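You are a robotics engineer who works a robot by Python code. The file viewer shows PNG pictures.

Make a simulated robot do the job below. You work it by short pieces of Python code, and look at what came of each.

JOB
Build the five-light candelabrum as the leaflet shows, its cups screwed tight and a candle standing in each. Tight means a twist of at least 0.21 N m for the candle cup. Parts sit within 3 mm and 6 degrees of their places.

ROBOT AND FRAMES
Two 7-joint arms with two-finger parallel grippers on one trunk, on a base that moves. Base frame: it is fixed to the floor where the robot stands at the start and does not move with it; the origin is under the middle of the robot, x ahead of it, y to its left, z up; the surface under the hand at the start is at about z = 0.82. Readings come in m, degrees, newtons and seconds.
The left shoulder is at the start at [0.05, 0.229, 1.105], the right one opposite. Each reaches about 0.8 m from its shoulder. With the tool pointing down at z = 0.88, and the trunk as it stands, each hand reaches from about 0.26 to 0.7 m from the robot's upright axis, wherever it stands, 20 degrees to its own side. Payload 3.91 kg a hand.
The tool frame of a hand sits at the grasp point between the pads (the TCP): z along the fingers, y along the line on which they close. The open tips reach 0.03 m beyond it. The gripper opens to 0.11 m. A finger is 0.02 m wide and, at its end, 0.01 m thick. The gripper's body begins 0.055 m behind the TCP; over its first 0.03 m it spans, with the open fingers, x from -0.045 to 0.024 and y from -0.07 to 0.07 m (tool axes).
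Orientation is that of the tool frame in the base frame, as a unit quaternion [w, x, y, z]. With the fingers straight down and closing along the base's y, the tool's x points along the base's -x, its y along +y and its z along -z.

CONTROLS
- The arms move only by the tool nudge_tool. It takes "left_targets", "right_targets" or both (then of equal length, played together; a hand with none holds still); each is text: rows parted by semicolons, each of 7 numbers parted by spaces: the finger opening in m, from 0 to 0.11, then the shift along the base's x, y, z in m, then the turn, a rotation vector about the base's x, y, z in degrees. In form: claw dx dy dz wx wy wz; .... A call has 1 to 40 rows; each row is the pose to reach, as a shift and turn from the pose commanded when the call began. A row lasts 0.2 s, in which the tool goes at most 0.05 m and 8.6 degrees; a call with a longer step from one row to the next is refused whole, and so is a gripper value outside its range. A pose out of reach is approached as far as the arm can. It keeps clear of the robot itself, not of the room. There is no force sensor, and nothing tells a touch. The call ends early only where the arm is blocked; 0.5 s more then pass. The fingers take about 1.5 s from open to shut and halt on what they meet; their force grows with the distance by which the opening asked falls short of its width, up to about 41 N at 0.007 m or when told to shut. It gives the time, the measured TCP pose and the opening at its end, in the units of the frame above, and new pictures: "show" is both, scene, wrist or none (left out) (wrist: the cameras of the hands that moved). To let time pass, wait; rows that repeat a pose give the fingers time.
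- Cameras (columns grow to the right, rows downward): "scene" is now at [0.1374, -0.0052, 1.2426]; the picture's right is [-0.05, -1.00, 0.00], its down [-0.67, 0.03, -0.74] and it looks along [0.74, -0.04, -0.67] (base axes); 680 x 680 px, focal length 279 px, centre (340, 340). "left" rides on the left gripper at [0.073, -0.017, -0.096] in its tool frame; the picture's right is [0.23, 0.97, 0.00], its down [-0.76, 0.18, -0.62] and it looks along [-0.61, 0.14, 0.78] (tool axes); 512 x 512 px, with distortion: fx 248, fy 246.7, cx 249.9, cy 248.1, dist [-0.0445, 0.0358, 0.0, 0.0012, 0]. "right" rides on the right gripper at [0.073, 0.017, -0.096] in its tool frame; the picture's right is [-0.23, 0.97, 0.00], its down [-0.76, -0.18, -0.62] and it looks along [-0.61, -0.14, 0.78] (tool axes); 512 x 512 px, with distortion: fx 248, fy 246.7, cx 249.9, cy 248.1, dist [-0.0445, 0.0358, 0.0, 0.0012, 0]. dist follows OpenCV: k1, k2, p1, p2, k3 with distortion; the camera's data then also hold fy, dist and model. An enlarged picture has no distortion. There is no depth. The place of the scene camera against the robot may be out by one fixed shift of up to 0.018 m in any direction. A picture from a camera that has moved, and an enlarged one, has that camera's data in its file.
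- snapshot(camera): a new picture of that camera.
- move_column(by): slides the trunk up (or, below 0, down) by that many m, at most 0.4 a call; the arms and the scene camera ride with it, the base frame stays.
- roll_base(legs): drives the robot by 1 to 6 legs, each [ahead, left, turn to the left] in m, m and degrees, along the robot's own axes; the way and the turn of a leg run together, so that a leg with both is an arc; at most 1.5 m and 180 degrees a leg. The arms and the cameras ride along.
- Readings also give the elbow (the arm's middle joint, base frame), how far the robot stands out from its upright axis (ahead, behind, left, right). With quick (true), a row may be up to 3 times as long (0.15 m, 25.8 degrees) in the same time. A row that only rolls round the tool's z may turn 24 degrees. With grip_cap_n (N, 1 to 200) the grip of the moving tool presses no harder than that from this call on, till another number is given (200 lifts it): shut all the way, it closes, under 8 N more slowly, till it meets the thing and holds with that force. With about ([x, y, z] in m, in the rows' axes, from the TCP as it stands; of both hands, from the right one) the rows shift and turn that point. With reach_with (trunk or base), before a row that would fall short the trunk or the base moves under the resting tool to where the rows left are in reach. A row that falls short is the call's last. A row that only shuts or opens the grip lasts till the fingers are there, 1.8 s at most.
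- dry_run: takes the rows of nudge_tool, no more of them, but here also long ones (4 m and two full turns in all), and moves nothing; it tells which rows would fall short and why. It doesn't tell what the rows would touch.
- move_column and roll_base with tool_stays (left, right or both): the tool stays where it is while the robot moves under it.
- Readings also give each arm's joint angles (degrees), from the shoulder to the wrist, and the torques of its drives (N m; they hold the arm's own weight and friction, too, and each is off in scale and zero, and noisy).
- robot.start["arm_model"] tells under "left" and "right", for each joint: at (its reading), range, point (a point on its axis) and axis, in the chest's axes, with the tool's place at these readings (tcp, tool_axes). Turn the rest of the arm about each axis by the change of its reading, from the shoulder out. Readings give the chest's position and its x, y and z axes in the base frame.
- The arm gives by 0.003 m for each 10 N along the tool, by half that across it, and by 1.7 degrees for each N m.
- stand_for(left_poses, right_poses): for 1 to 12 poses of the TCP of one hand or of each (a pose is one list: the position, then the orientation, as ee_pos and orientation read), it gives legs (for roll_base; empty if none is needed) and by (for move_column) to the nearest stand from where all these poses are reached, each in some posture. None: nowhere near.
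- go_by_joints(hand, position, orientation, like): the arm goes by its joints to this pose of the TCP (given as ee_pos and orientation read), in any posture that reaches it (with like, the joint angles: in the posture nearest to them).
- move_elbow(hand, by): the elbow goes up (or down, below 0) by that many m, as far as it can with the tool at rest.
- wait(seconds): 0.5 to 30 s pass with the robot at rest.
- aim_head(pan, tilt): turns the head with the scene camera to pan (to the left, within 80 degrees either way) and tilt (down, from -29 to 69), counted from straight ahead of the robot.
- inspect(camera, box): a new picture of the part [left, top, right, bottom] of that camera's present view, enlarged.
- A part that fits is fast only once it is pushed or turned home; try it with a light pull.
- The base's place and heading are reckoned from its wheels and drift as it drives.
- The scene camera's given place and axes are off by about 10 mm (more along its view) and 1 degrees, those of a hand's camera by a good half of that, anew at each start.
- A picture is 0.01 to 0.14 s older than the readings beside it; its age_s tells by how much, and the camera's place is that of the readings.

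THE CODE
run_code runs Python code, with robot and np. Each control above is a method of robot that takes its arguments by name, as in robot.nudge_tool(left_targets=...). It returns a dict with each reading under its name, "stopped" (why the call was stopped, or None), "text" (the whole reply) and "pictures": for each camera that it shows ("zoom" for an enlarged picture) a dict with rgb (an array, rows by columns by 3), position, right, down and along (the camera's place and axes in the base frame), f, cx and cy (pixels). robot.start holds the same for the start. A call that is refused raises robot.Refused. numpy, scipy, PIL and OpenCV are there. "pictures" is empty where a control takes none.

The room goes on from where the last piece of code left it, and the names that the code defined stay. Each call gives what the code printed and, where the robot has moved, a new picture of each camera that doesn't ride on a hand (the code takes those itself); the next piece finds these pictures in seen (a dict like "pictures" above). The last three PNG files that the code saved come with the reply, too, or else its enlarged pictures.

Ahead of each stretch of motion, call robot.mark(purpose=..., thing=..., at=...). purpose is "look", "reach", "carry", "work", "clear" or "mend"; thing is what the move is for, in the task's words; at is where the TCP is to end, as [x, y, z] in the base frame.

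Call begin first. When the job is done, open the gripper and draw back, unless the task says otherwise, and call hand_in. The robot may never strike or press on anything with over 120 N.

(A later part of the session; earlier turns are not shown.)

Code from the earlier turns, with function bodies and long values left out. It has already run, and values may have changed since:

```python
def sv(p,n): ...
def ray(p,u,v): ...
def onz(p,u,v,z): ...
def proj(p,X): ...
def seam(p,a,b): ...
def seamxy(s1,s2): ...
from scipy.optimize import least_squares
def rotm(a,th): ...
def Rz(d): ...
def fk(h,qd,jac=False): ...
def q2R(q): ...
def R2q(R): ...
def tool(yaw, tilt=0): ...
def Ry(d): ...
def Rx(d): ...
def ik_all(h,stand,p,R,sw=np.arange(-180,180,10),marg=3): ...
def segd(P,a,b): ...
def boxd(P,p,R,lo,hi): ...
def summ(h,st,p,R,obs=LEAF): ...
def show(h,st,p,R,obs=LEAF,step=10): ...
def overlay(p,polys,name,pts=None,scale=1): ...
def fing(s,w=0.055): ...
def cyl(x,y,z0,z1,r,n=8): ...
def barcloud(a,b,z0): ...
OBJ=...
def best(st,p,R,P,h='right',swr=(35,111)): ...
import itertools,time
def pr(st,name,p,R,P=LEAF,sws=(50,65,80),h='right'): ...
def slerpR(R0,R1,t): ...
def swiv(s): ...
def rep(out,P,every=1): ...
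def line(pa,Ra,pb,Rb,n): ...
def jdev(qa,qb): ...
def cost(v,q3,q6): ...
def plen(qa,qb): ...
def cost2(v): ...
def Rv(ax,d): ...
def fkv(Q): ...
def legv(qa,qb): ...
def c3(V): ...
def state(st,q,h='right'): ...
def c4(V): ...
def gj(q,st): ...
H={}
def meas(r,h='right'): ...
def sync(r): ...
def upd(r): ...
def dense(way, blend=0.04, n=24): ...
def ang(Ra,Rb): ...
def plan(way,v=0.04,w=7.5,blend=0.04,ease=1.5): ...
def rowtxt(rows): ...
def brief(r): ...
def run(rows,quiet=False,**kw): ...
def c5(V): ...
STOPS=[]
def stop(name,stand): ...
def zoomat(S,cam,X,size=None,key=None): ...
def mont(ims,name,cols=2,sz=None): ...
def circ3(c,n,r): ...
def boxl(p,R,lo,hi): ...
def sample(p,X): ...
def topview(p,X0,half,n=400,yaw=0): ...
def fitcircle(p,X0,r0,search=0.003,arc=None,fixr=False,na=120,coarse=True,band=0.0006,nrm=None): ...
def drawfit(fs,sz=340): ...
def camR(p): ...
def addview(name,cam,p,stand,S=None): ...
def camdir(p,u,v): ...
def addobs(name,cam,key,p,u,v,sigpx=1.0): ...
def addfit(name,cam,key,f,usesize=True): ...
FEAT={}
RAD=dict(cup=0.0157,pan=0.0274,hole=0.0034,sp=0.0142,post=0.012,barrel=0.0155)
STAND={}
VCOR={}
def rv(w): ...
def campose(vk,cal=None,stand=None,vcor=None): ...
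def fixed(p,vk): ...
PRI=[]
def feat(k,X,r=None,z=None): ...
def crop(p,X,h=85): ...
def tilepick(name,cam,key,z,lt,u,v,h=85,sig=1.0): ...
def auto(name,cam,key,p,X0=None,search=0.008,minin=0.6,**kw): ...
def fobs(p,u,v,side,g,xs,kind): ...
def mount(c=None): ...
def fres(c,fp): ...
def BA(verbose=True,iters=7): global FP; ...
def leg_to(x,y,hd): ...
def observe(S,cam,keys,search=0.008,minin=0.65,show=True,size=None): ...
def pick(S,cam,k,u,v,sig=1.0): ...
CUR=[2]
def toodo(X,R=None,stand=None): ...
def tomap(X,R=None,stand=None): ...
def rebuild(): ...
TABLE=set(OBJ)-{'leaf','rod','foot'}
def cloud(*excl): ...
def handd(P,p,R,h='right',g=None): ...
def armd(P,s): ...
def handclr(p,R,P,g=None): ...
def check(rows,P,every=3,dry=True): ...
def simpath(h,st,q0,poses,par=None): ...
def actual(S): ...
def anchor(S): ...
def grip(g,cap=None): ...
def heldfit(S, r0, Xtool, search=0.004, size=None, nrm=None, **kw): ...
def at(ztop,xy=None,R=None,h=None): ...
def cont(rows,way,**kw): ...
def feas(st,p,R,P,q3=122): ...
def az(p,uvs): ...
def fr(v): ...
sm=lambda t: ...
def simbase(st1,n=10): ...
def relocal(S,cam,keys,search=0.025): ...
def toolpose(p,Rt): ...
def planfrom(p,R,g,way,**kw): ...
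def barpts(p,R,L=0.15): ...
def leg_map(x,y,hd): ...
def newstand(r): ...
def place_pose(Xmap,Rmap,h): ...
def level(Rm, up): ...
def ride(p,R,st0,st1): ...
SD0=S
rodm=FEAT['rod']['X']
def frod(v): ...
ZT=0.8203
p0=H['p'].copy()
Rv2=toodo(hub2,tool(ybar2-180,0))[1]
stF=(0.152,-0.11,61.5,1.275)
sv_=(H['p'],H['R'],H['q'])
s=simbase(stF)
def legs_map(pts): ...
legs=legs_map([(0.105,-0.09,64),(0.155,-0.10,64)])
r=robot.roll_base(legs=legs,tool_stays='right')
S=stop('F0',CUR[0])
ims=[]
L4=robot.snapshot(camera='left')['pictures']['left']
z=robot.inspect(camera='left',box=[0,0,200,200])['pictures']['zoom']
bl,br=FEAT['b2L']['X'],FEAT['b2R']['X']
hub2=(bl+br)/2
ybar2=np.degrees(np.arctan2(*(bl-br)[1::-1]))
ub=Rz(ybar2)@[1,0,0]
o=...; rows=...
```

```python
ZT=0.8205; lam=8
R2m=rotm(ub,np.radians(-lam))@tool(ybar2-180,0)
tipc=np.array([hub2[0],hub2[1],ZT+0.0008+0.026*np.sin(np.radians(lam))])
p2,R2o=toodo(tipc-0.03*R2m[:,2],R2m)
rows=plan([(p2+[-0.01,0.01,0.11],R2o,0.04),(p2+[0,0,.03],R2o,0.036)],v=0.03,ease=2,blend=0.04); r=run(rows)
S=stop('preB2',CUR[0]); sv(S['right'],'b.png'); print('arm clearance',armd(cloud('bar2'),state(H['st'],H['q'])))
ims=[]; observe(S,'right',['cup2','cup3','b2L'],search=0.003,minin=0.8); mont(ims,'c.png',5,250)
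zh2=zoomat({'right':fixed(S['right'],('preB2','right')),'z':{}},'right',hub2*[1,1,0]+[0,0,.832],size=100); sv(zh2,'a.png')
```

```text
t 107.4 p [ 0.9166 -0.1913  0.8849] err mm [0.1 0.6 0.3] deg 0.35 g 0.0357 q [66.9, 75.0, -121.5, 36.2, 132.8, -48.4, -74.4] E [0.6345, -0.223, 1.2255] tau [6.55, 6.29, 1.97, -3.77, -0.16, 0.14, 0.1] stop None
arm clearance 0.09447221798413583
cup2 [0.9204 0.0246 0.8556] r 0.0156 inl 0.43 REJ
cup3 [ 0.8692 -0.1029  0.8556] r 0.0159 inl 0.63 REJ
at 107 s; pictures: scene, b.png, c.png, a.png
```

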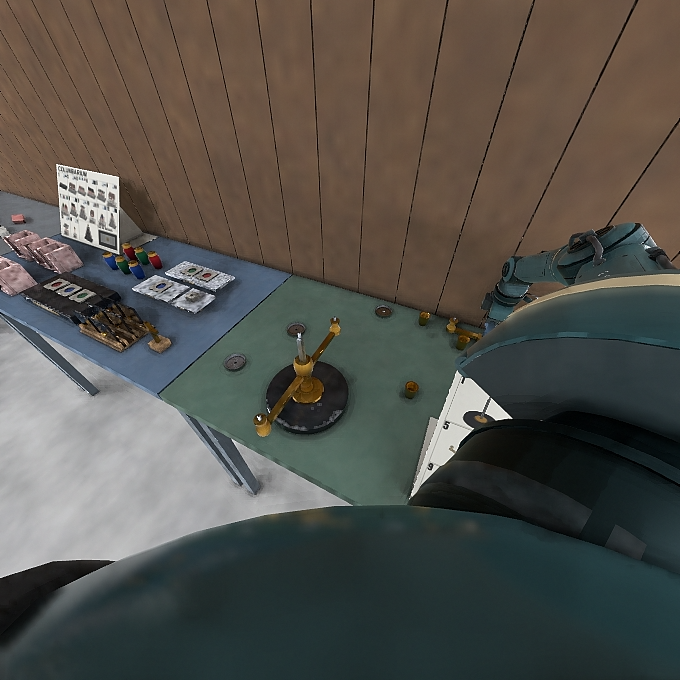

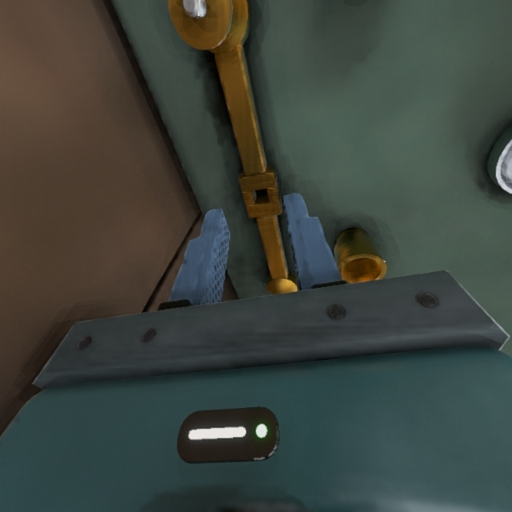

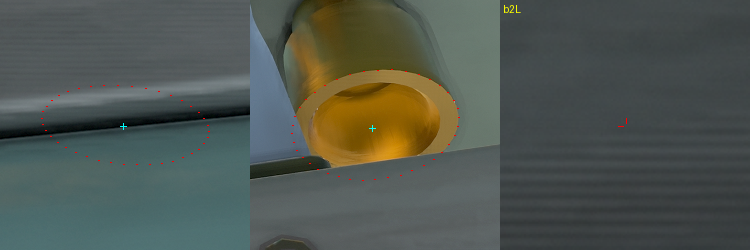

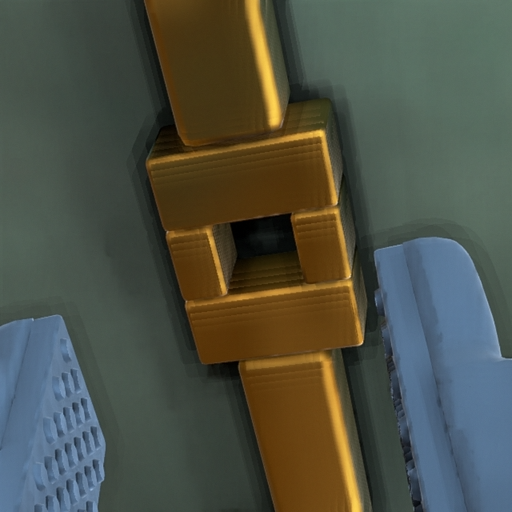

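```python
zf=fixed(zh2,('preB2','right'))
C=np.array([onz(zf,*uv,0.8325) for uv in [(147,160),(324,130),(362,343),(200,364),(212,225),(291,213),(305,285),(228,294)]]); print(((C-hub2)@Rz(ybar2)*1000)[:,:2].round(1).tolist())
off=(C.mean(0)-hub2)*[1,1,0]; print(off); anchor(S)
p2,R2o=toodo(tipc+off-0.03*R2m[:,2],R2m)
r=run(plan([(p2,R2o)],v=0.01,ease=1.5)); 
zh2a=robot.inspect(camera='right',box=[205,165,315,275])['pictures']['zoom']; Sa=stop('atB2',CUR[0])
r=grip(0.0,200)
zh2b=robot.inspect(camera='right',box=[205,165,315,275])['pictures']['zoom']
robot.mark(purpose="carry",thing="short arm",at=toodo(rodm*[1,1,0]+[0,0,.993]).tolist())
Rup=toodo(hub2,tool(ybar2-180,0))[1]
r=run(plan([(H['p']+[0,0,.05],H['R']),(H['p']+[-0.02,0.02,.12],Rup)],v=0.025,ease=2,blend=0.03))
S=stop('liftB2',CUR[0]); sv(S['right'],'b.png')
zh2c=robot.inspect(camera='right',box=[205,165,315,275])['pictures']['zoom']; zh2d=robot.inspect(camera='right',box=[150,0,270,120])['pictures']['zoom']
mont([zh2a,zh2b,zh2c,zh2d],'a.png')
```

```text
[[-16.2, -10.6], [-16.2, 12.5], [14.8, 12.3], [15.0, -11.1], [-6.0, -4.4], [-6.0, 6.3], [4.7, 6.2], [4.5, -4.6]]
[-0.0008 -0.0007 -0.    ]
anchor shift mm [ 0.1  0.4 -0.4] deg 0.29
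t 108.7 p [ 0.9155 -0.192   0.854 ] err mm [-0.2  0.5 -0.6] deg 0.40 g 0.0357 q [56.8, 69.5, -117.8, 28.1, 140.4, -47.5, -79.3] E [0.6334, -0.2071, 1.1971] tau [6.77, 8.77, 1.34, -4.35, -0.1, 0.21, 0.09] stop None
t 109.5 p [ 0.9173 -0.1934  0.8546] err mm [ 1.6 -0.9 -0. ] deg 0.44 g 0.0249 q [56.5, 69.3, -117.6, 27.6, 140.8, -47.7, -79.7] E [0.6337, -0.2035, 1.1956] tau [5.47, 7.83, 1.41, -3.83, -0.02, -0.18, 0.0] stop None
t 111.2 p [ 0.8972 -0.1726  0.9741] err mm [ 1.5 -0.1 -0.5] deg 0.35 g 0.0239 q [86.9, 84.9, -114.2, 49.4, 107.9, -69.3, -63.3] E [0.6256, -0.2681, 1.2632] tau [6.25, 0.42, 4.77, -2.73, 0.0, 0.02, 0.02] stop None
at 111 s; pictures: scene, b.png, a.png
```

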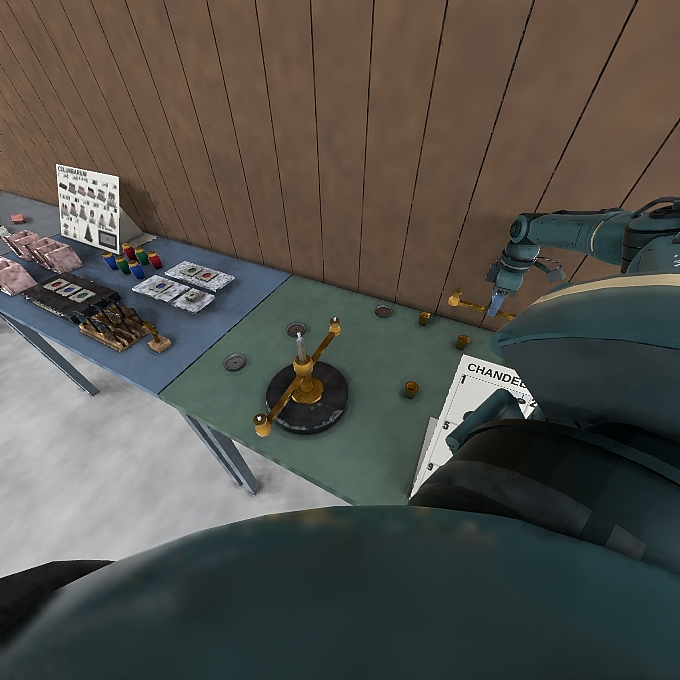

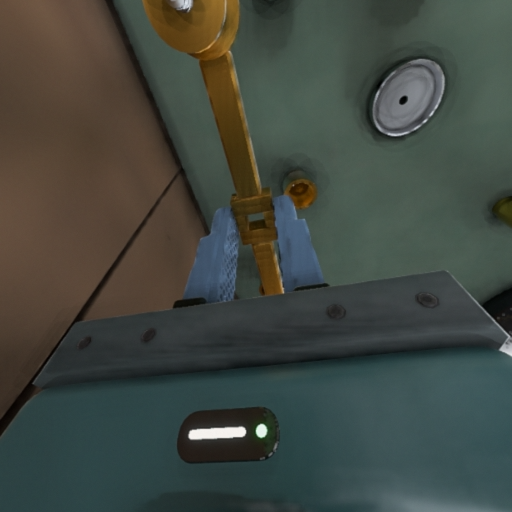

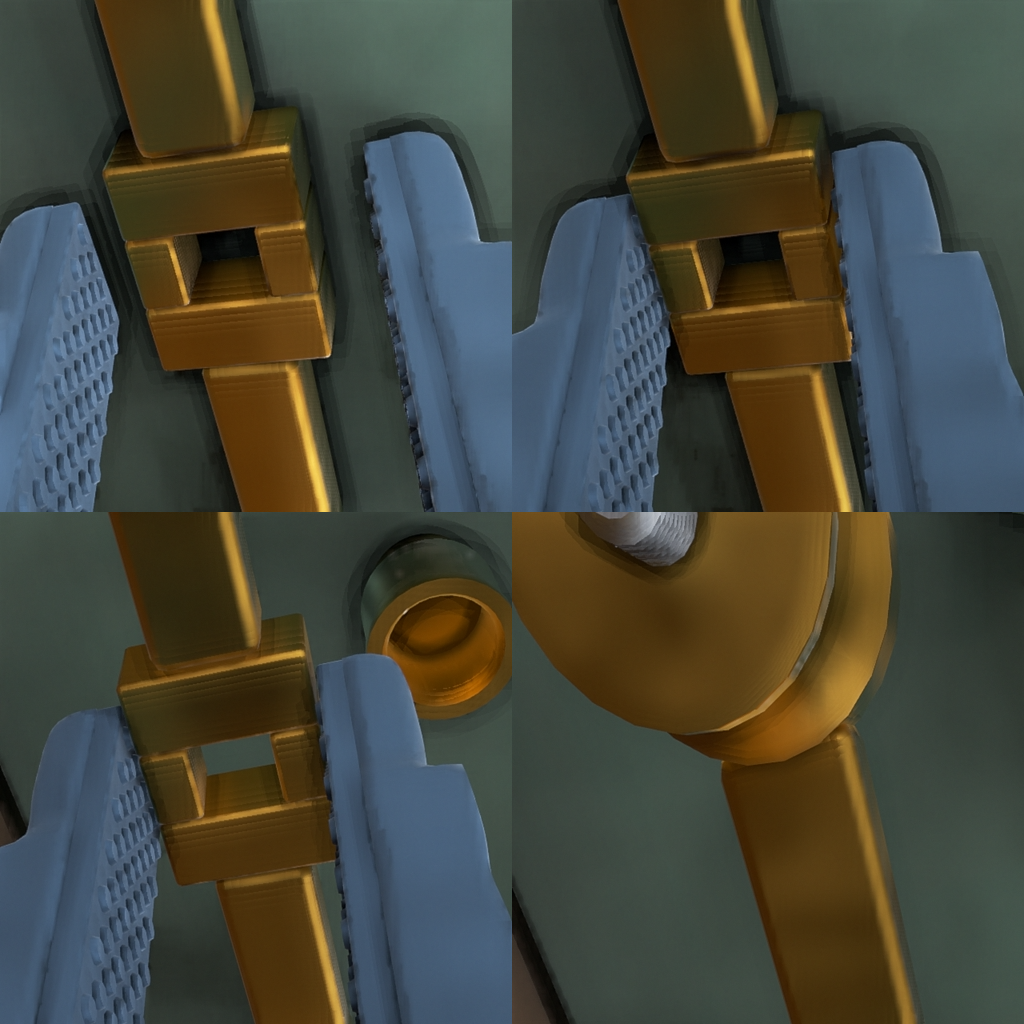

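```python
ims=[]
for nm,k in (('B0','b1R'),('F0','b2L'),('midB1','b2L'),('midB1','b1R')):
    Sx=[s for s in STOPS if s['name']==nm][0]; zf=fixed(Sx['z']['right',k],(nm,'right'))
    f=fitcircle(zf,FEAT[k]['X']-[0,0,.012],0.013,search=0.003,band=0.001); uv=proj(zf,f['c']); d=ray(zf,*uv); v=FEAT[k]['X']-zf['position']
    t=(v[:2]@d[:2])/(d[:2]@d[:2]); X=zf['position']+t*d
    print(k,(f['c']-FEAT[k]['X'])*1000,f['r'],f['inl'],'z on axis',X[2]-FEAT[k]['X'][2]); ims.append(drawfit(f,250))
mont(ims,'a.png',5,250)
```

```text
b1R [  0.2172  -0.6548 -12.    ] 0.011996453199684384 1.0 z on axis -0.01091922430064296
b2L [  0.4672   0.0205 -12.    ] 0.011968609448480466 0.8 z on axis -0.010858070827221344
b2L [  0.7465  -0.727  -12.    ] 0.011986373391324348 0.7833333333333333 z on axis -0.010966503026435759
b1R [  0.2915  -0.6097 -12.    ] 0.011980025767069842 0.925 z on axis -0.011070385729575194
at 111 s; pictures: a.png
```

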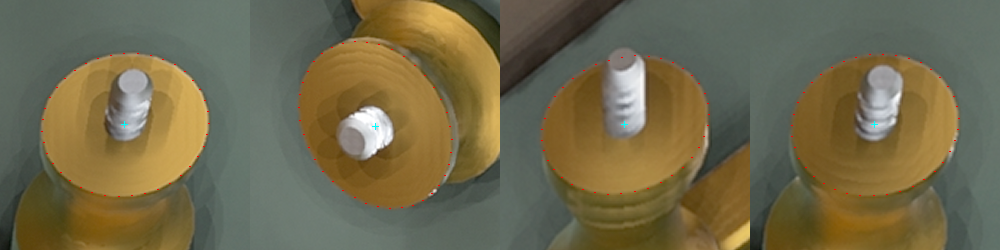

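```python
RAD['post']=0.012
Rt=tool(0,0); zt=toolpose(zh2c,Rt); zd=toolpose(zh2d,Rt)     # a frame with z up, x toward the camera side
X0=onz(zd,143,25,-0.021+0.027); print(X0)
f=fitcircle(zd,[0.095,X0[1],0.006],0.012,search=0.004,arc=(110,260),band=0.001); print(f['c'],f['r'],f['inl']); mont([drawfit(f,400)],'a.png',1,400)
uvp=proj(zd,f['c']); szp=f['r']/np.linalg.norm(f['c']-zd['position'])
a,b,hh=0.0156,0.0117,0.0053
M_=np.array([[a,b,0],[a,-b,0],[-a,-b,0],[-a,b,0],[hh,hh,0],[hh,-hh,0],[-hh,-hh,0],[-hh,hh,0],[a,b,-.0115],[a,-b,-.0115]])
UV=np.array([(118,176),(302,138),(336,348),(178,374),(184,241),(272,220),(284,291),(200,308),(127,136),(303,102)])
def fb(v):
    R=rv(v[3:]); P_=v[:3]+M_@R.T; c=v[:3]+R@[.095,0,.027]
    return np.r_[(proj(zt,P_)-UV).ravel()/2,(proj(zd,c)-uvp)/4,(0.012/np.linalg.norm(c-zd['position'])/szp-1)/0.01]
o=least_squares(fb,[0,0,-.021,0,0,0],x_scale=[1e-3]*3+[1e-2]*3); print(o.x[:3],np.degrees(o.x[3:]),o.fun.round(1))
hub2T=Rt.T@o.x[:3]; B2T=Rt.T@rv(o.x[3:])    # bar frame in the tool frame
```

```text
[0.0916 0.0007 0.006 ]
[ 0.0928 -0.0003  0.006 ] 0.011687731596292158 0.7166666666666667
[-0.0015  0.0003 -0.0249] [-1.6217 -0.1373 -0.4887] [-0.9  0.2  0.5  1.9  3.1 -0.5 -0.9 -0.8  0.9 -1.4 -2.5  2.1 -0.8  0.9
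  2.1 -1.3 -0.7 -0.5 -1.  -0.4  0.3 -0.4 -1.1]
at 111 s; pictures: a.png
```

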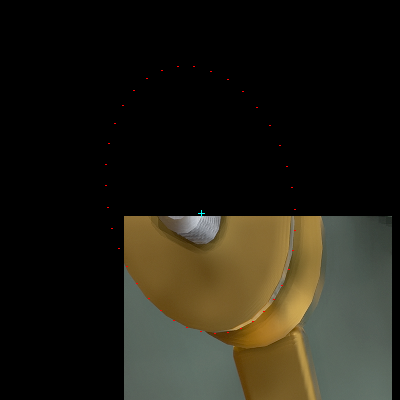

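```python
hub2T=np.array([-0.0007,-0.0002,0.0237]); Rbar=rv(np.radians([-1.2,0,-0.3]))
OBJ.pop('bar2');TABLE.discard('bar2'); rodm=FEAT['rod']['X']
RB2=Rz(-90)@Rbar.T@tool(0,0)
ph,Rh=place_pose(rodm+[0,0,0.004+0.012],RB2,hub2T)
rows=plan([(toodo([0.80,0.06,1.09]),Rh),(ph+[0.02,-0.008,0.02],Rh),(ph,Rh)],v=0.035,w=6,ease=2.5,blend=0.06); o=check(rows,cloud(),4)
P=cloud(); print('bar clr',[round(float(min(np.linalg.norm(P-(p+R@[s,0,.036]),axis=1).min() for s in np.linspace(-.11,.11,23))),3) for p,R,g in rows])
```

```text
0 [ 0.893 -0.167  0.978] [87, 86, -113, 51, 107, -70, -62] E [ 0.63 -0.27  1.27] sw 66 arm 0.125 hand 0.093 err 0.000
4 [ 0.847 -0.07   1.033] [94, 87, -104, 71, 93, -80, -41] E [ 0.63 -0.27  1.27] sw 81 arm 0.131 hand 0.152 err 0.000
8 [0.783 0.036 1.087] [99, 79, -101, 83, 91, -88, -22] E [ 0.64 -0.23  1.28] sw 87 arm 0.140 hand 0.181 err 0.000
12 [0.668 0.11  1.096] [100, 71, -101, 100, 92, -88, 2] E [ 0.64 -0.19  1.29] sw 86 arm 0.145 hand 0.119 err 0.000
16 [0.553 0.179 1.096] [100, 55, -101, 106, 94, -86, 24] E [ 0.64 -0.11  1.31] sw 83 arm 0.154 hand 0.024 err 0.000
18 [0.533 0.188 1.081] [99, 53, -102, 107, 93, -84, 27] E [ 0.64 -0.09  1.3 ] sw 82 arm 0.152 hand 0.009 err 0.000
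min arm 0.125 (row 0) hand 0.009 (row 18)
every row is in reach
bar clr [0.088, 0.096, 0.11, 0.118, 0.133, 0.154, 0.17, 0.154, 0.136, 0.12, 0.104, 0.095, 0.096, 0.104, 0.075, 0.048, 0.023, 0.009, 0.005]
at 111 s; pictures: scene
```

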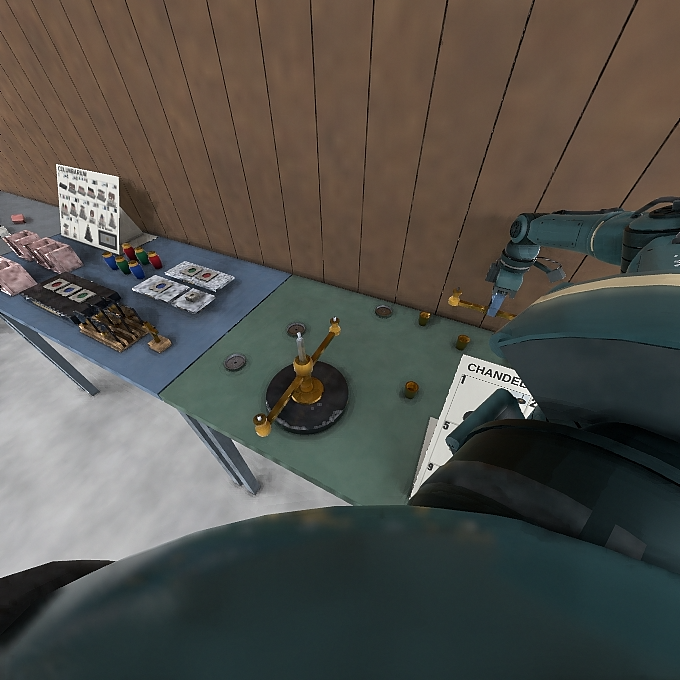

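```python
rows=plan([(toodo([0.80,0.06,1.09]),Rh),(ph+[0,0,0.022],Rh,None,0.02),(ph+[0,0,.002],Rh)],v=0.035,w=6,ease=3,blend=0.06); r=run(rows)
S=stop('hovB2',CUR[0]); sv(S['right'],'b.png')
addview('hovB2','right',S['right'],CUR[0],S); addview('hovB2','scene',S['scene'],CUR[0])
zh2e=robot.inspect(camera='right',box=[200,145,310,255])['pictures']['zoom']
z2=zoomat({'scene':fixed(S['scene'],('F0','scene')),'z':{}},'scene',rodm+[0,0,.005]); mont([zh2e,z2],'a.png',2,680)
ims=[]; observe(S,'right',['pan1','pan2'],search=0.004,minin=0.9); feat('n2',[0,0,0]); 
pa,Ra=actual(S); FEAT['n2']['X']=pa+Ra@hub2T+[0,0.095,0.038]; feat('f2',pa+Ra@hub2T+[0,-0.095,0.038]); observe(S,'scene',['n2','f2','rod']); mont(ims,'c.png',5,250)
```

```text
t 115.5 p [0.5331 0.1887 1.0825] err mm [-0.   1.  -0.5] deg 0.39 g 0.0239 q [100.7, 51.9, -103.4, 105.8, 94.1, -84.1, 26.6] E [0.6364, -0.0916, 1.3042] tau [13.87, -0.84, 7.5, -0.95, -0.12, 0.06, 0.03] stop None
pan1 [0.5295 0.4438 0.8285] r 0.0281 inl 0.46 REJ
pan1h [0.5327 0.4415 0.8216] r 0.0033 inl 0.50 REJ
pan2 [0.7188 0.3634 0.827 ] r 0.0269 inl 0.54 REJ
pan2h [0.7196 0.3649 0.8201] r 0.0035 inl 1.00
at 116 s; pictures: scene, b.png, a.png, c.png
```

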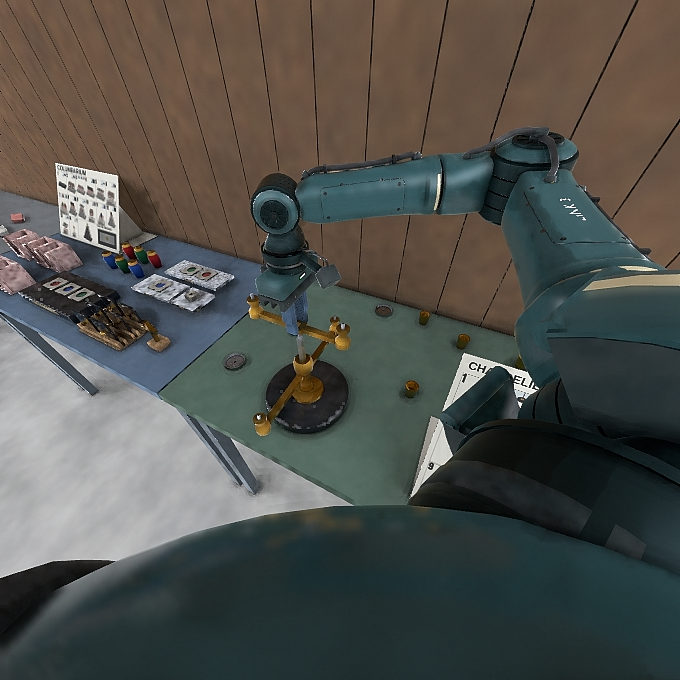

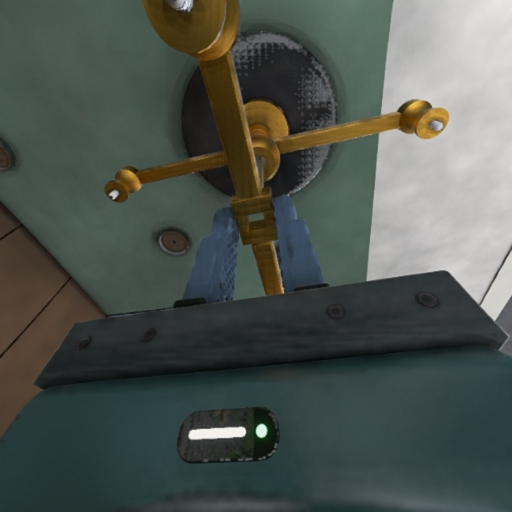

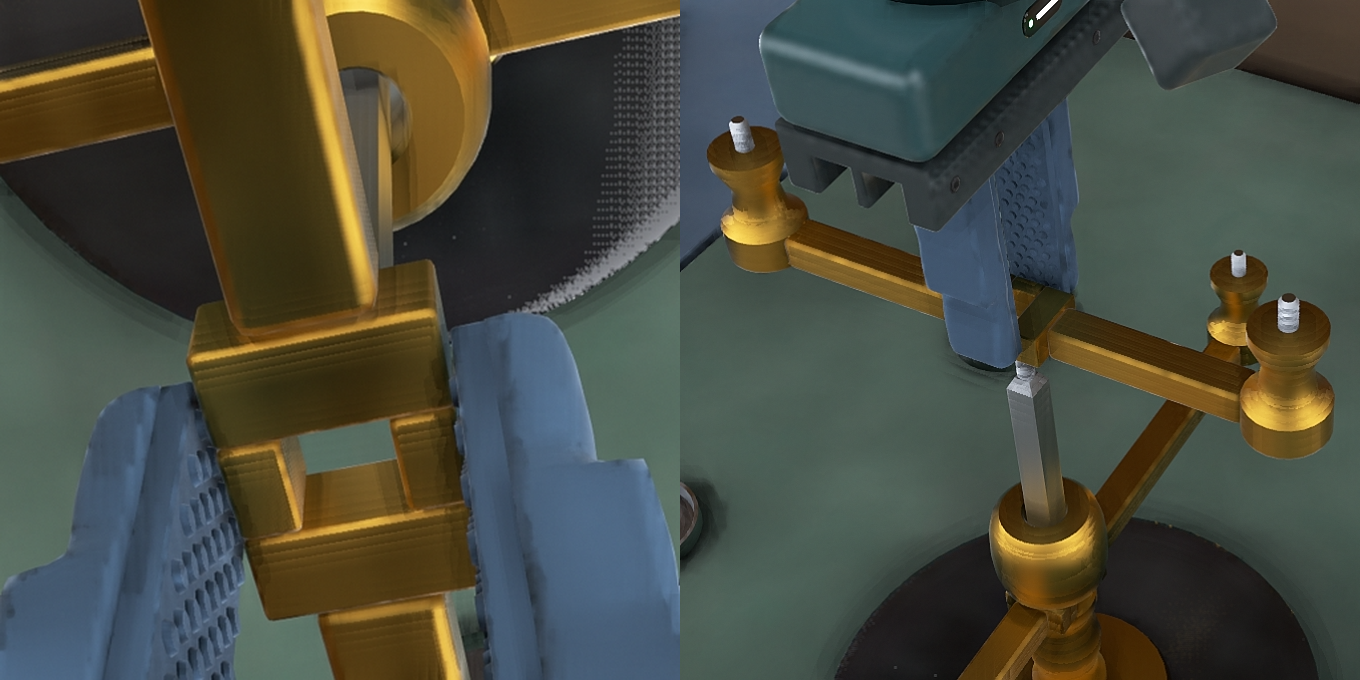

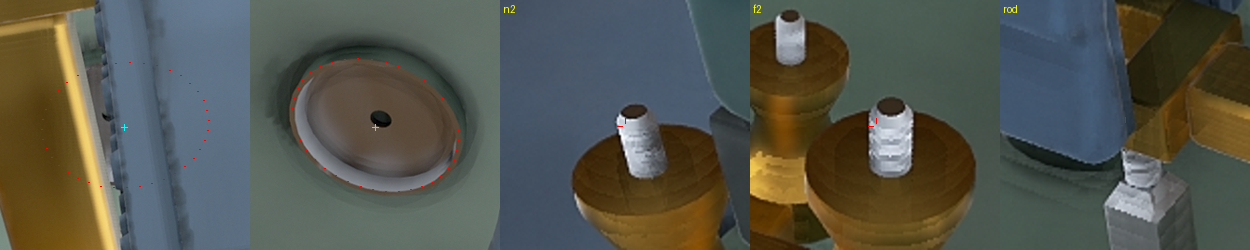

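```python
feat('ktop',rodm*[1,1,0]+[0,0,.963],'barrel'); PRI.append((['rod','ktop'],lambda X:(X[0][:2]-X[1][:2])/0.0005))
FEAT['n1']['X']=np.array([rodm[0]-.15,rodm[1],.966]);FEAT['f1']['X']=np.array([rodm[0]+.15,rodm[1],.966]);FEAT['n1']['z']=None;FEAT['f1']['z']=None
pick(SD0,'right','n1',881,149,1.2);pick(SD0,'right','f1',1165,161,1.2)
ims=[]; observe(S,'right',['n1','f1'],search=0.003); observe(S,'scene',['n1','f1','ktop','cup1','pan1'],search=0.004,minin=0.7); mont(ims,'a.png',5,250)
```

```text
ktop [0.5299 0.2069 0.963 ] r 0.0160 inl 0.86 
cup1 [ 0.6472 -0.0177  0.8555] r 0.0159 inl 0.97 
pan1 [0.5355 0.442  0.8285] r 0.0270 inl 0.64 REJ
pan1h [0.5366 0.4434 0.8216] r 0.0035 inl 1.00
at 116 s; pictures: a.png
```

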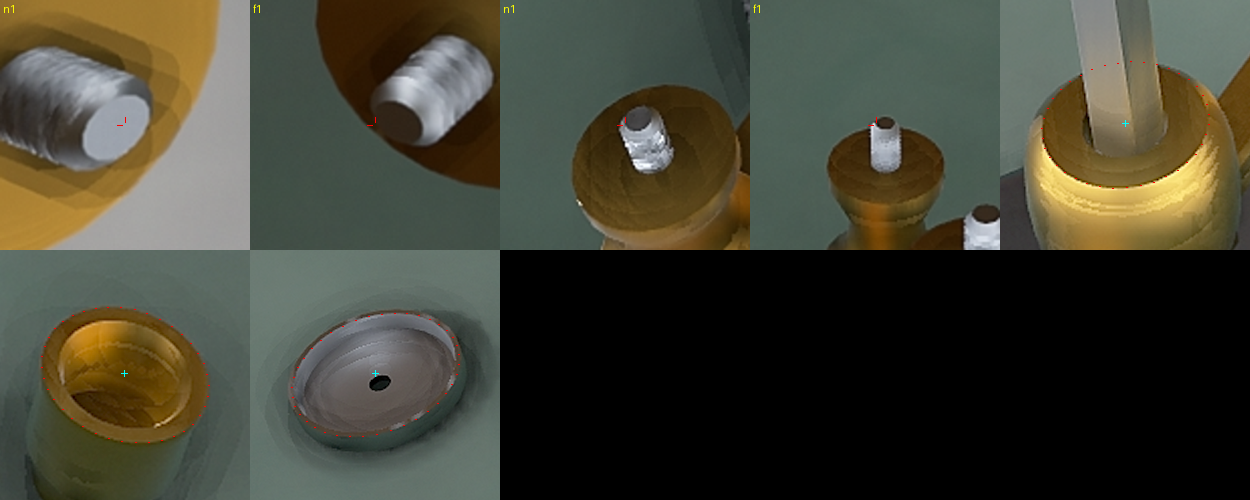

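```python
for k,uv in dict(n1=(116,128),f1=(398,123)).items(): pick(S,'right',k,*uv,1.2)
for k,uv in dict(n1=(639,119),f1=(885,123)).items(): pick(S,'scene',k,*uv,1.0)
PRI.append((['rod','n1','f1'],lambda X:np.r_[((X[1]+X[2])/2-X[0])[:2]/0.0005,(np.linalg.norm(X[1]-X[2])-0.3)/0.0002]))
BA(); rodm=FEAT['rod']['X']; print(rodm,FEAT['n1']['X'],FEAT['f1']['X'],FEAT['ktop']['X']); anchor(S)
zs_=fixed(z2,('hovB2','scene')); zt=fixed(zh2c,('hovB2','right')); zd=fixed(zh2d,('hovB2','right'))
def pix(S,cam,k,u,v):
    lt=S['lt'][cam,k]; return fixed(S['z'][cam,k],(S['name'],cam)),np.array([lt[0]+(u%250)*124/250,lt[1]+(v%250)*124/250])
o1=pix(S,'scene','n2',634,111); o2=pix(S,'scene','f2',891,106)
def fb(v):
    R=rv(v[3:])@Rz(-90); P_=v[:3]+M_@R.T; c=v[:3]+R@[.095,0,.027]
    return np.r_[(proj(zt,P_)-UV).ravel()/3,(proj(zd,c)-uvp)/10,(proj(o1[0],v[:3]+R@[-.095,0,.038])-o1[1])/1.0,(proj(o2[0],v[:3]+R@[.095,0,.038])-o2[1])/1.0]
o=least_squares(fb,[*(rodm+[0,0,.018]),0,0,0],x_scale=[1e-3]*3+[1e-2]*3); print('hub - rod',(o.x[:3]-rodm)*1000,np.degrees(o.x[3:]),o.fun.round(1))
pa,Ra=actual(S); print('in tool',Ra.T@(o.x[:3]-pa)); hubfit=o.x.copy()
print('rod corners in scene',[((onz(zs_,*uv,1.0237)-rodm)*1000).round(1) for uv in [(326,389),(354,398),(368,380)]])
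```

```text
chi2 126 n 162 fp [ 0.0007  0.0098  0.0291 -0.0031] fchi 7.4
right [-1.1  2.1 -6.8] [ 0.7  -0.77 -0.48] +- [0.2 0.3 0.6] [0.04 0.04 0.05]
scene [  9.6   3.1 -12.7] [-0.32 -0.04 -0.  ] +- [0.7 0.7 0.7] [0.05 0.05 0.05]
stand {6: [1.07, 14.32, 1.6], 7: [-1.78, 19.86, 2.21]} view [(('hovB2', 'right'), [0.15, -0.45, 0.77, 0.05, -0.07, -0.01]), (('hovB2', 'scene'), [-0.52, 0.62, -0.14, 0.01, 0.05, 0.05])]
z {'cand': (0.9723, 0.001), 'cup': (0.8557, 0.0006), 'hole': (0.8227, 0.0007), 'pan': (0.8286, 0.0007), 'plate': (0.8225, 0.0008), 'stud': (0.8706, 0.0007)} r {'barrel': 0.01605, 'cup': 0.01596, 'disc': 0.09915, 'hole': 0.0035, 'pan': 0.02799, 'sp': 0.01447}
worst [(('s1', 'right'), 'leafTR', 2.2, 5.9), (('R0', 'scene'), 'cand5', 1.0, 1.4), (('s1', 'right'), 'cand5', 0.9, 1.1), (('A0', 'scene'), 'rod', 0.4, 1.1)]
[0.5288 0.2079 1.0413] [0.3788 0.2077 0.9657] [0.6787 0.2081 0.9652] [0.5286 0.2082 0.9623]
anchor shift mm [0.2 1.6 0.4] deg 0.34
hub - rod [-0.1579  1.3803 18.848 ] [-0.1149  0.8704  0.2678] [-0.9  0.5  0.4  1.4  2.7  0.5 -0.4  0.5  0.5 -0.4 -1.5  1.8 -0.3  1.3
  1.5 -0.1 -0.6  0.  -0.4 -0.1 -1.1 -1.4  1.8  1.8  0.5  1. ]
in tool [-0.0009 -0.0001  0.0233]
rod corners in scene [array([ -4.4,   5.5, -17.6]), array([ -3.9,  -4.9, -17.6]), array([  5.2,  -4.6, -17.6])]
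at 116 s; pictures: none, as the robot has not moved
```

```python
hub2T=Ra.T@(hubfit[:3]-pa); RB2=rv(-0.8*hubfit[3:])@Ra
p1_,R1_=place_pose(rodm+[0,0,0.012-0.026],RB2,hub2T); p2_,_=place_pose([rodm[0],rodm[1],0.9623+0.012+0.0006],RB2,hub2T)
rows=plan([(p1_+[0,0,0.028],R1_),(p1_,R1_)],v=0.005,ease=1,blend=0.001)
rows=cont(rows,[(p2_+[0,0,0.006],R1_)],v=0.014,ease=1.5); rows=cont(rows,[(p2_,R1_)],v=0.004,ease=1)
r=run(rows)
S=stop('downB2',CUR[0]); sv(S['right'],'b.png')
zh2f=robot.inspect(camera='right',box=[205,165,315,275])['pictures']['zoom']
z2=zoomat({'scene':fixed(S['scene'],('hovB2','scene')),'z':{}},'scene',rodm+[0,0,-.06]); mont([zh2f,z2],'a.png',2,680)
```

```text
t 119.2 p [0.5333 0.1869 0.999 ] err mm [ 0.2 -1.1  0.8] deg 0.28 g 0.0239 q [90.8, 50.4, -107.0, 104.1, 84.8, -75.1, 28.2] E [0.6347, -0.0804, 1.2762] tau [13.46, -0.14, 6.47, 0.26, -0.11, -0.2, 0.03] stop None
at 119 s; pictures: scene, b.png, a.png
```

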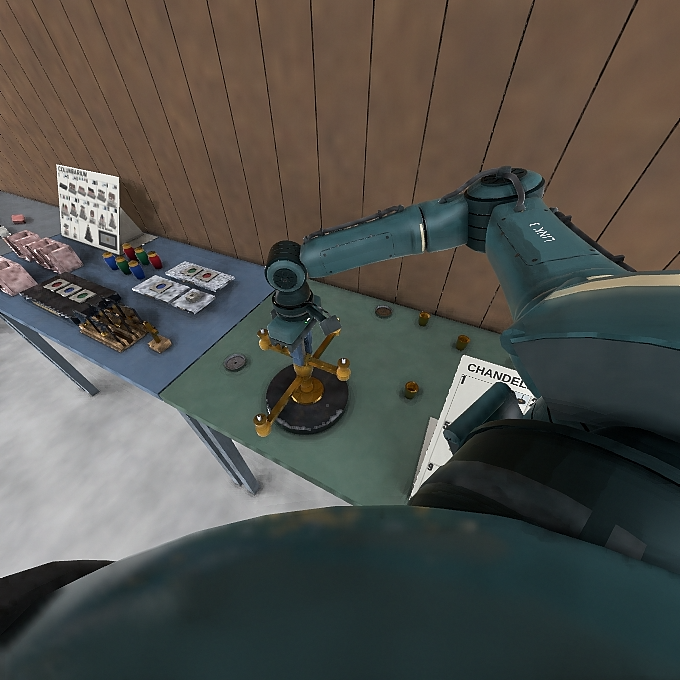

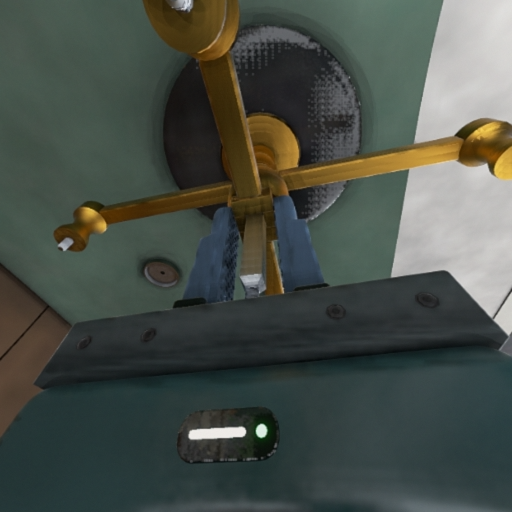

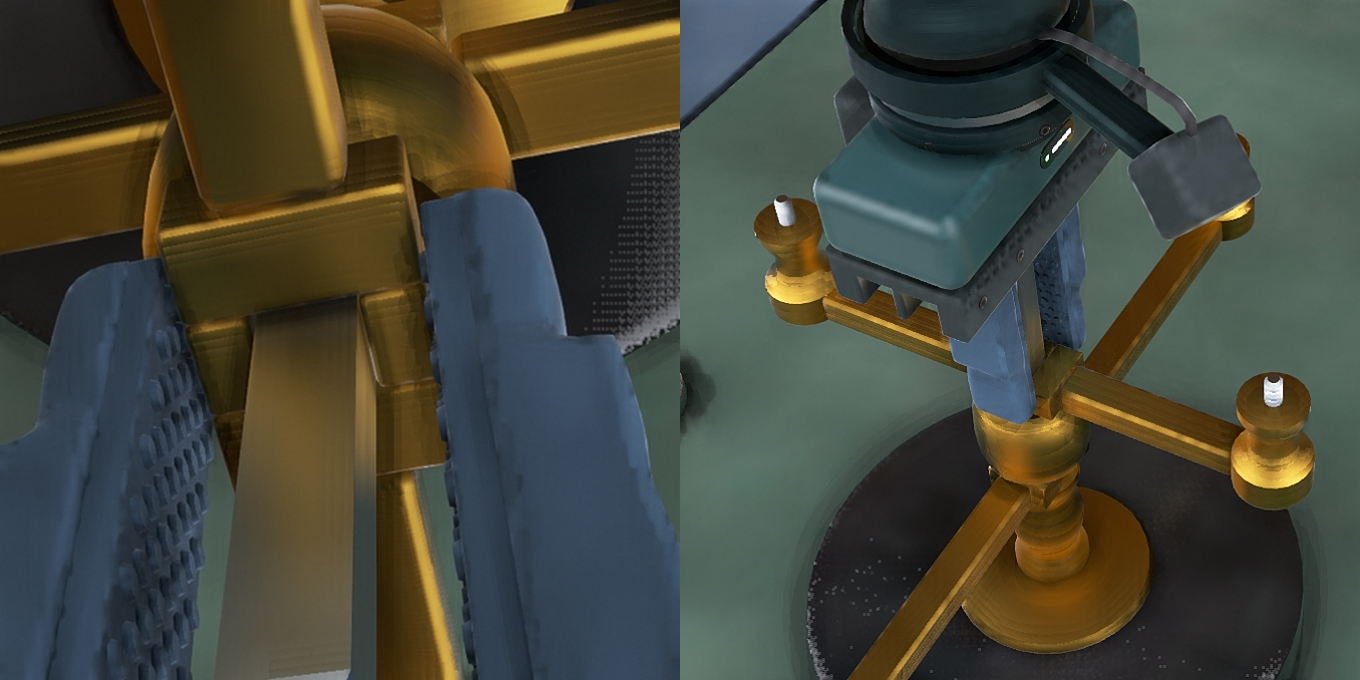

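```python
robot.mark(purpose="clear",thing="short arm",at=(H['p']+[0,0,.1]).tolist())
r=grip(0.046)
OBJ['arm2']=barcloud(rodm[:2]+[0,0.095],rodm[:2]-[0,0.095],0.9623); rebuild()
def natural(st,p,R,q3=-120):
    ss=[s for s in ik_all('right',st,p,R,sw=np.arange(10,130,5),marg=4) if s['q'][2]<0 and s['q'][5]<0]
    if not ss: return None
    return min(ss,key=lambda s:abs(s['q'][2]-q3)+0.0*s['sw'])
Pl=OBJ['leaf']; X=lambda k:FEAT[k]['X']
def grasp(k,z,R,d=0.018): return np.array([X(k)[0],X(k)[1],z])-d*R[:,2]
out=[]
for yb,hd in itertools.product([-0.2,-0.16,-0.12,-0.08,-0.04],[20,28,36,44,52]):
    st=(0.11,yb,hd,1.28); row=[]
    for k,z,R in [('spB',.848,tool(180,0)),('spB',.848,tool(180,18)),('pan5h',.826,tool(180,18)),('cup5',.845,tool(180,0)),('cup4',.845,tool(-90,0)),('cand5',.93,tool(180,0))]:
        s=natural(st,grasp(k,z,R),R); row.append('   --    ' if s is None else '%.3f/%3d'%(armd(Pl,s),s['q'][1]))
    for P_ in [rodm+[0,0,.04],rodm+[0,-.095,0],rodm+[0,.095,0],rodm+[.15,0,-.04],rodm+[-.15,0,-.04]]:
        s=natural(st,P_,tool(-90,0),-105); row.append('  --   ' if s is None else '%3d/%3d'%(s['q'][1],s['q'][3]))
    print('%.2f %d'%(yb,hd),' '.join(row))
```

```text
t 119.9 p [0.5332 0.1876 0.9983] err mm [ 0.1 -0.4  0.1] deg 0.21 g 0.046 q [90.7, 50.3, -107.0, 104.0, 84.8, -75.0, 28.2] E [0.6333, -0.0774, 1.2708] tau [11.71, -0.74, 5.58, 0.08, -0.1, 0.0, 0.07] stop None
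-0.20 20 0.008/ 46 0.026/ 35 0.011/ 40 0.017/ 33    --     0.087/ 52   --      --      --      --      --   
-0.20 28 0.013/ 59 0.038/ 50 0.022/ 55 0.026/ 46    --     0.095/ 67   --     -7/ 54   --      --      --   
-0.20 36 0.021/ 71 0.046/ 63 0.036/ 67 0.033/ 59    --     0.094/ 82   --      5/ 67   --      --      --   
-0.20 44 0.023/ 84 0.056/ 75 0.046/ 78 0.041/ 71 0.042/ 41 0.094/ 95  -3/ 42  17/ 78   --      --     -9/ 59
-0.20 52 0.027/ 96 0.064/ 86 0.054/ 89 0.042/ 84 0.080/ 59 0.086/109  12/ 59  31/ 88   --      --      2/ 70
-0.16 20 0.005/ 51 0.025/ 40 0.007/ 44 0.016/ 39    --     0.080/ 54   --    -11/ 56   --      --      --   
-0.16 28 0.014/ 63 0.034/ 54 0.023/ 57 0.023/ 52    --     0.087/ 69   --      0/ 68   --      --      --   
-0.16 36 0.016/ 76 0.047/ 67 0.030/ 71 0.033/ 64    --     0.091/ 82  -7/ 45  13/ 79   --      --    -13/ 63
-0.16 44 0.017/ 87 0.051/ 80 0.040/ 82 0.036/ 77 0.054/ 47 0.087/ 97   7/ 60  25/ 88   --      --     -1/ 74
-0.16 52 0.026/ 99 0.064/ 91 -0.047/137 0.061/123 0.081/ 63 0.086/109  20/ 73  37/ 97  -5/ 25  14/ 32   9/ 83
-0.12 20 0.006/ 55 0.022/ 45 0.007/ 46 0.013/ 45    --     0.077/ 54   --     -2/ 69   --      --      --   
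-0.12 28 0.010/ 68 0.036/ 58 0.018/ 60 0.025/ 56    --     0.081/ 70 -11/ 48   8/ 79   --      --    -15/ 68
-0.12 36 0.012/ 82 0.042/ 71 0.030/ 72 0.029/ 70    --     0.085/ 84   2/ 62  20/ 89   --      --     -5/ 77
-0.12 44 0.017/ 93 0.051/ 83 0.039/ 83 0.031/ 83 0.055/ 51 0.087/ 96  15/ 74  32/ 98  -9/ 31   8/ 31   4/ 86
-0.12 52 0.025/102 0.058/ 94 -0.045/136 0.035/ 95 0.079/ 67 0.017/122  27/ 84  44/106   8/ 51  26/ 51  15/ 94
-0.08 20 0.002/ 59 0.023/ 47 0.001/ 47 0.015/ 48    --     0.068/ 52 -15/ 50   4/ 80   --      --    -18/ 72
-0.08 28 0.005/ 73 0.032/ 61 0.016/ 61 0.020/ 62    --     0.079/ 69  -1/ 64  16/ 89   --      --     -8/ 81
-0.08 36 0.012/ 84 0.037/ 75 0.028/ 73 0.024/ 75    --     0.084/ 82  10/ 75  28/ 98 -12/ 35   1/ 29   0/ 89
-0.08 44 0.017/ 96 0.046/ 86 0.037/ 83 0.030/ 87 0.052/ 53 0.091/ 94  22/ 85  39/106   3/ 53  20/ 51  10/ 97
-0.08 52 0.025/105 0.058/ 95 -0.042/135 0.035/ 98 0.077/ 68 0.106/100  35/ 95  51/114  17/ 67  35/ 64  20/104
-0.04 20 -0.001/ 64 0.019/ 51 -0.005/ 46 0.012/ 53    --        --      -5/ 65  12/ 89   --      --    -11/ 84
-0.04 28 0.001/ 77 0.027/ 65 0.009/ 62 0.016/ 67    --     0.069/ 64   6/ 76  24/ 98 -16/ 39  -5/ 26  -2/ 92
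-0.04 36 0.007/ 88 0.037/ 77 0.025/ 73 0.024/ 78    --     0.081/ 78  18/ 86  35/106  -1/ 56  13/ 49   6/ 99
-0.04 44 0.012/100 0.046/ 88 0.037/ 82 0.030/ 92 0.029/ 52 0.090/ 88  29/ 95  47/114  11/ 68  28/ 63  16/106
-0.04 52 0.024/106 0.057/ 96 -0.048/132 0.034/101 0.069/ 69 0.041/113  42/104  59/121  24/ 80  43/ 75  25/114
at 120 s; pictures: scene
```

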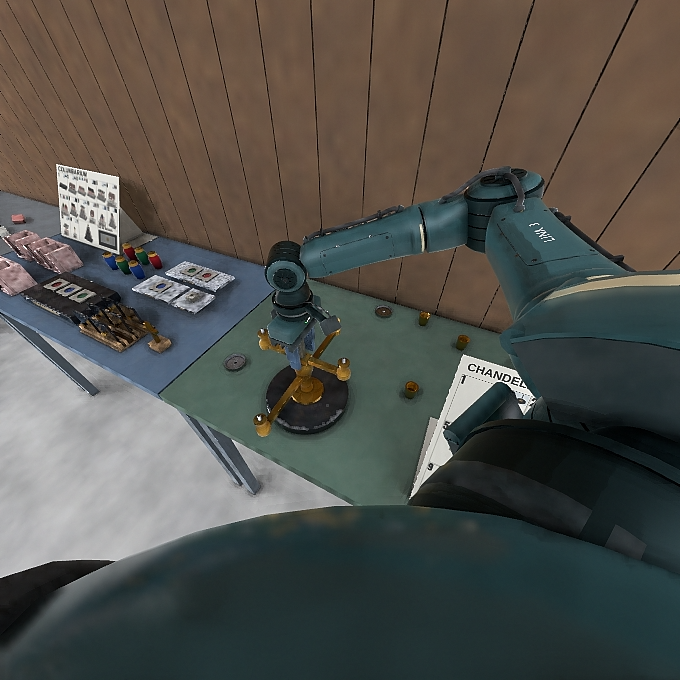

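```python
Sx=stop('relB2',CUR[0]); addview('relB2','right',Sx['right'],CUR[0],Sx); addview('relB2','scene',Sx['scene'],CUR[0]); VCOR['relB2','scene']=VCOR['hovB2','scene']
pa,Ra=actual(Sx); z3=fixed(robot.inspect(camera='scene',box=[235,215,405,385])['pictures']['zoom'],('relB2','scene'))
ax=Ra[:,2]; s=state(H['st'],H['q']); W_=tomap(s['W']);E_=tomap(s['E'])
pol=[circ3(pa-0.125*ax,ax,0.04),circ3(pa-0.105*ax,ax,0.035)]+boxl(pa,Ra,[-.025,-.06,-.10],[.025,.06,-.055])+boxl(pa,Ra,[0.062,.002,-.118],[.094,.034,-.086])
pol+=[circ3(W_,W_-z3['position'],0.05),circ3(W_+(E_-W_)*0.4,E_-W_,0.04)]
overlay(z3,pol,'a.png',scale=2)
```

```text
at 120 s; pictures: a.png
```

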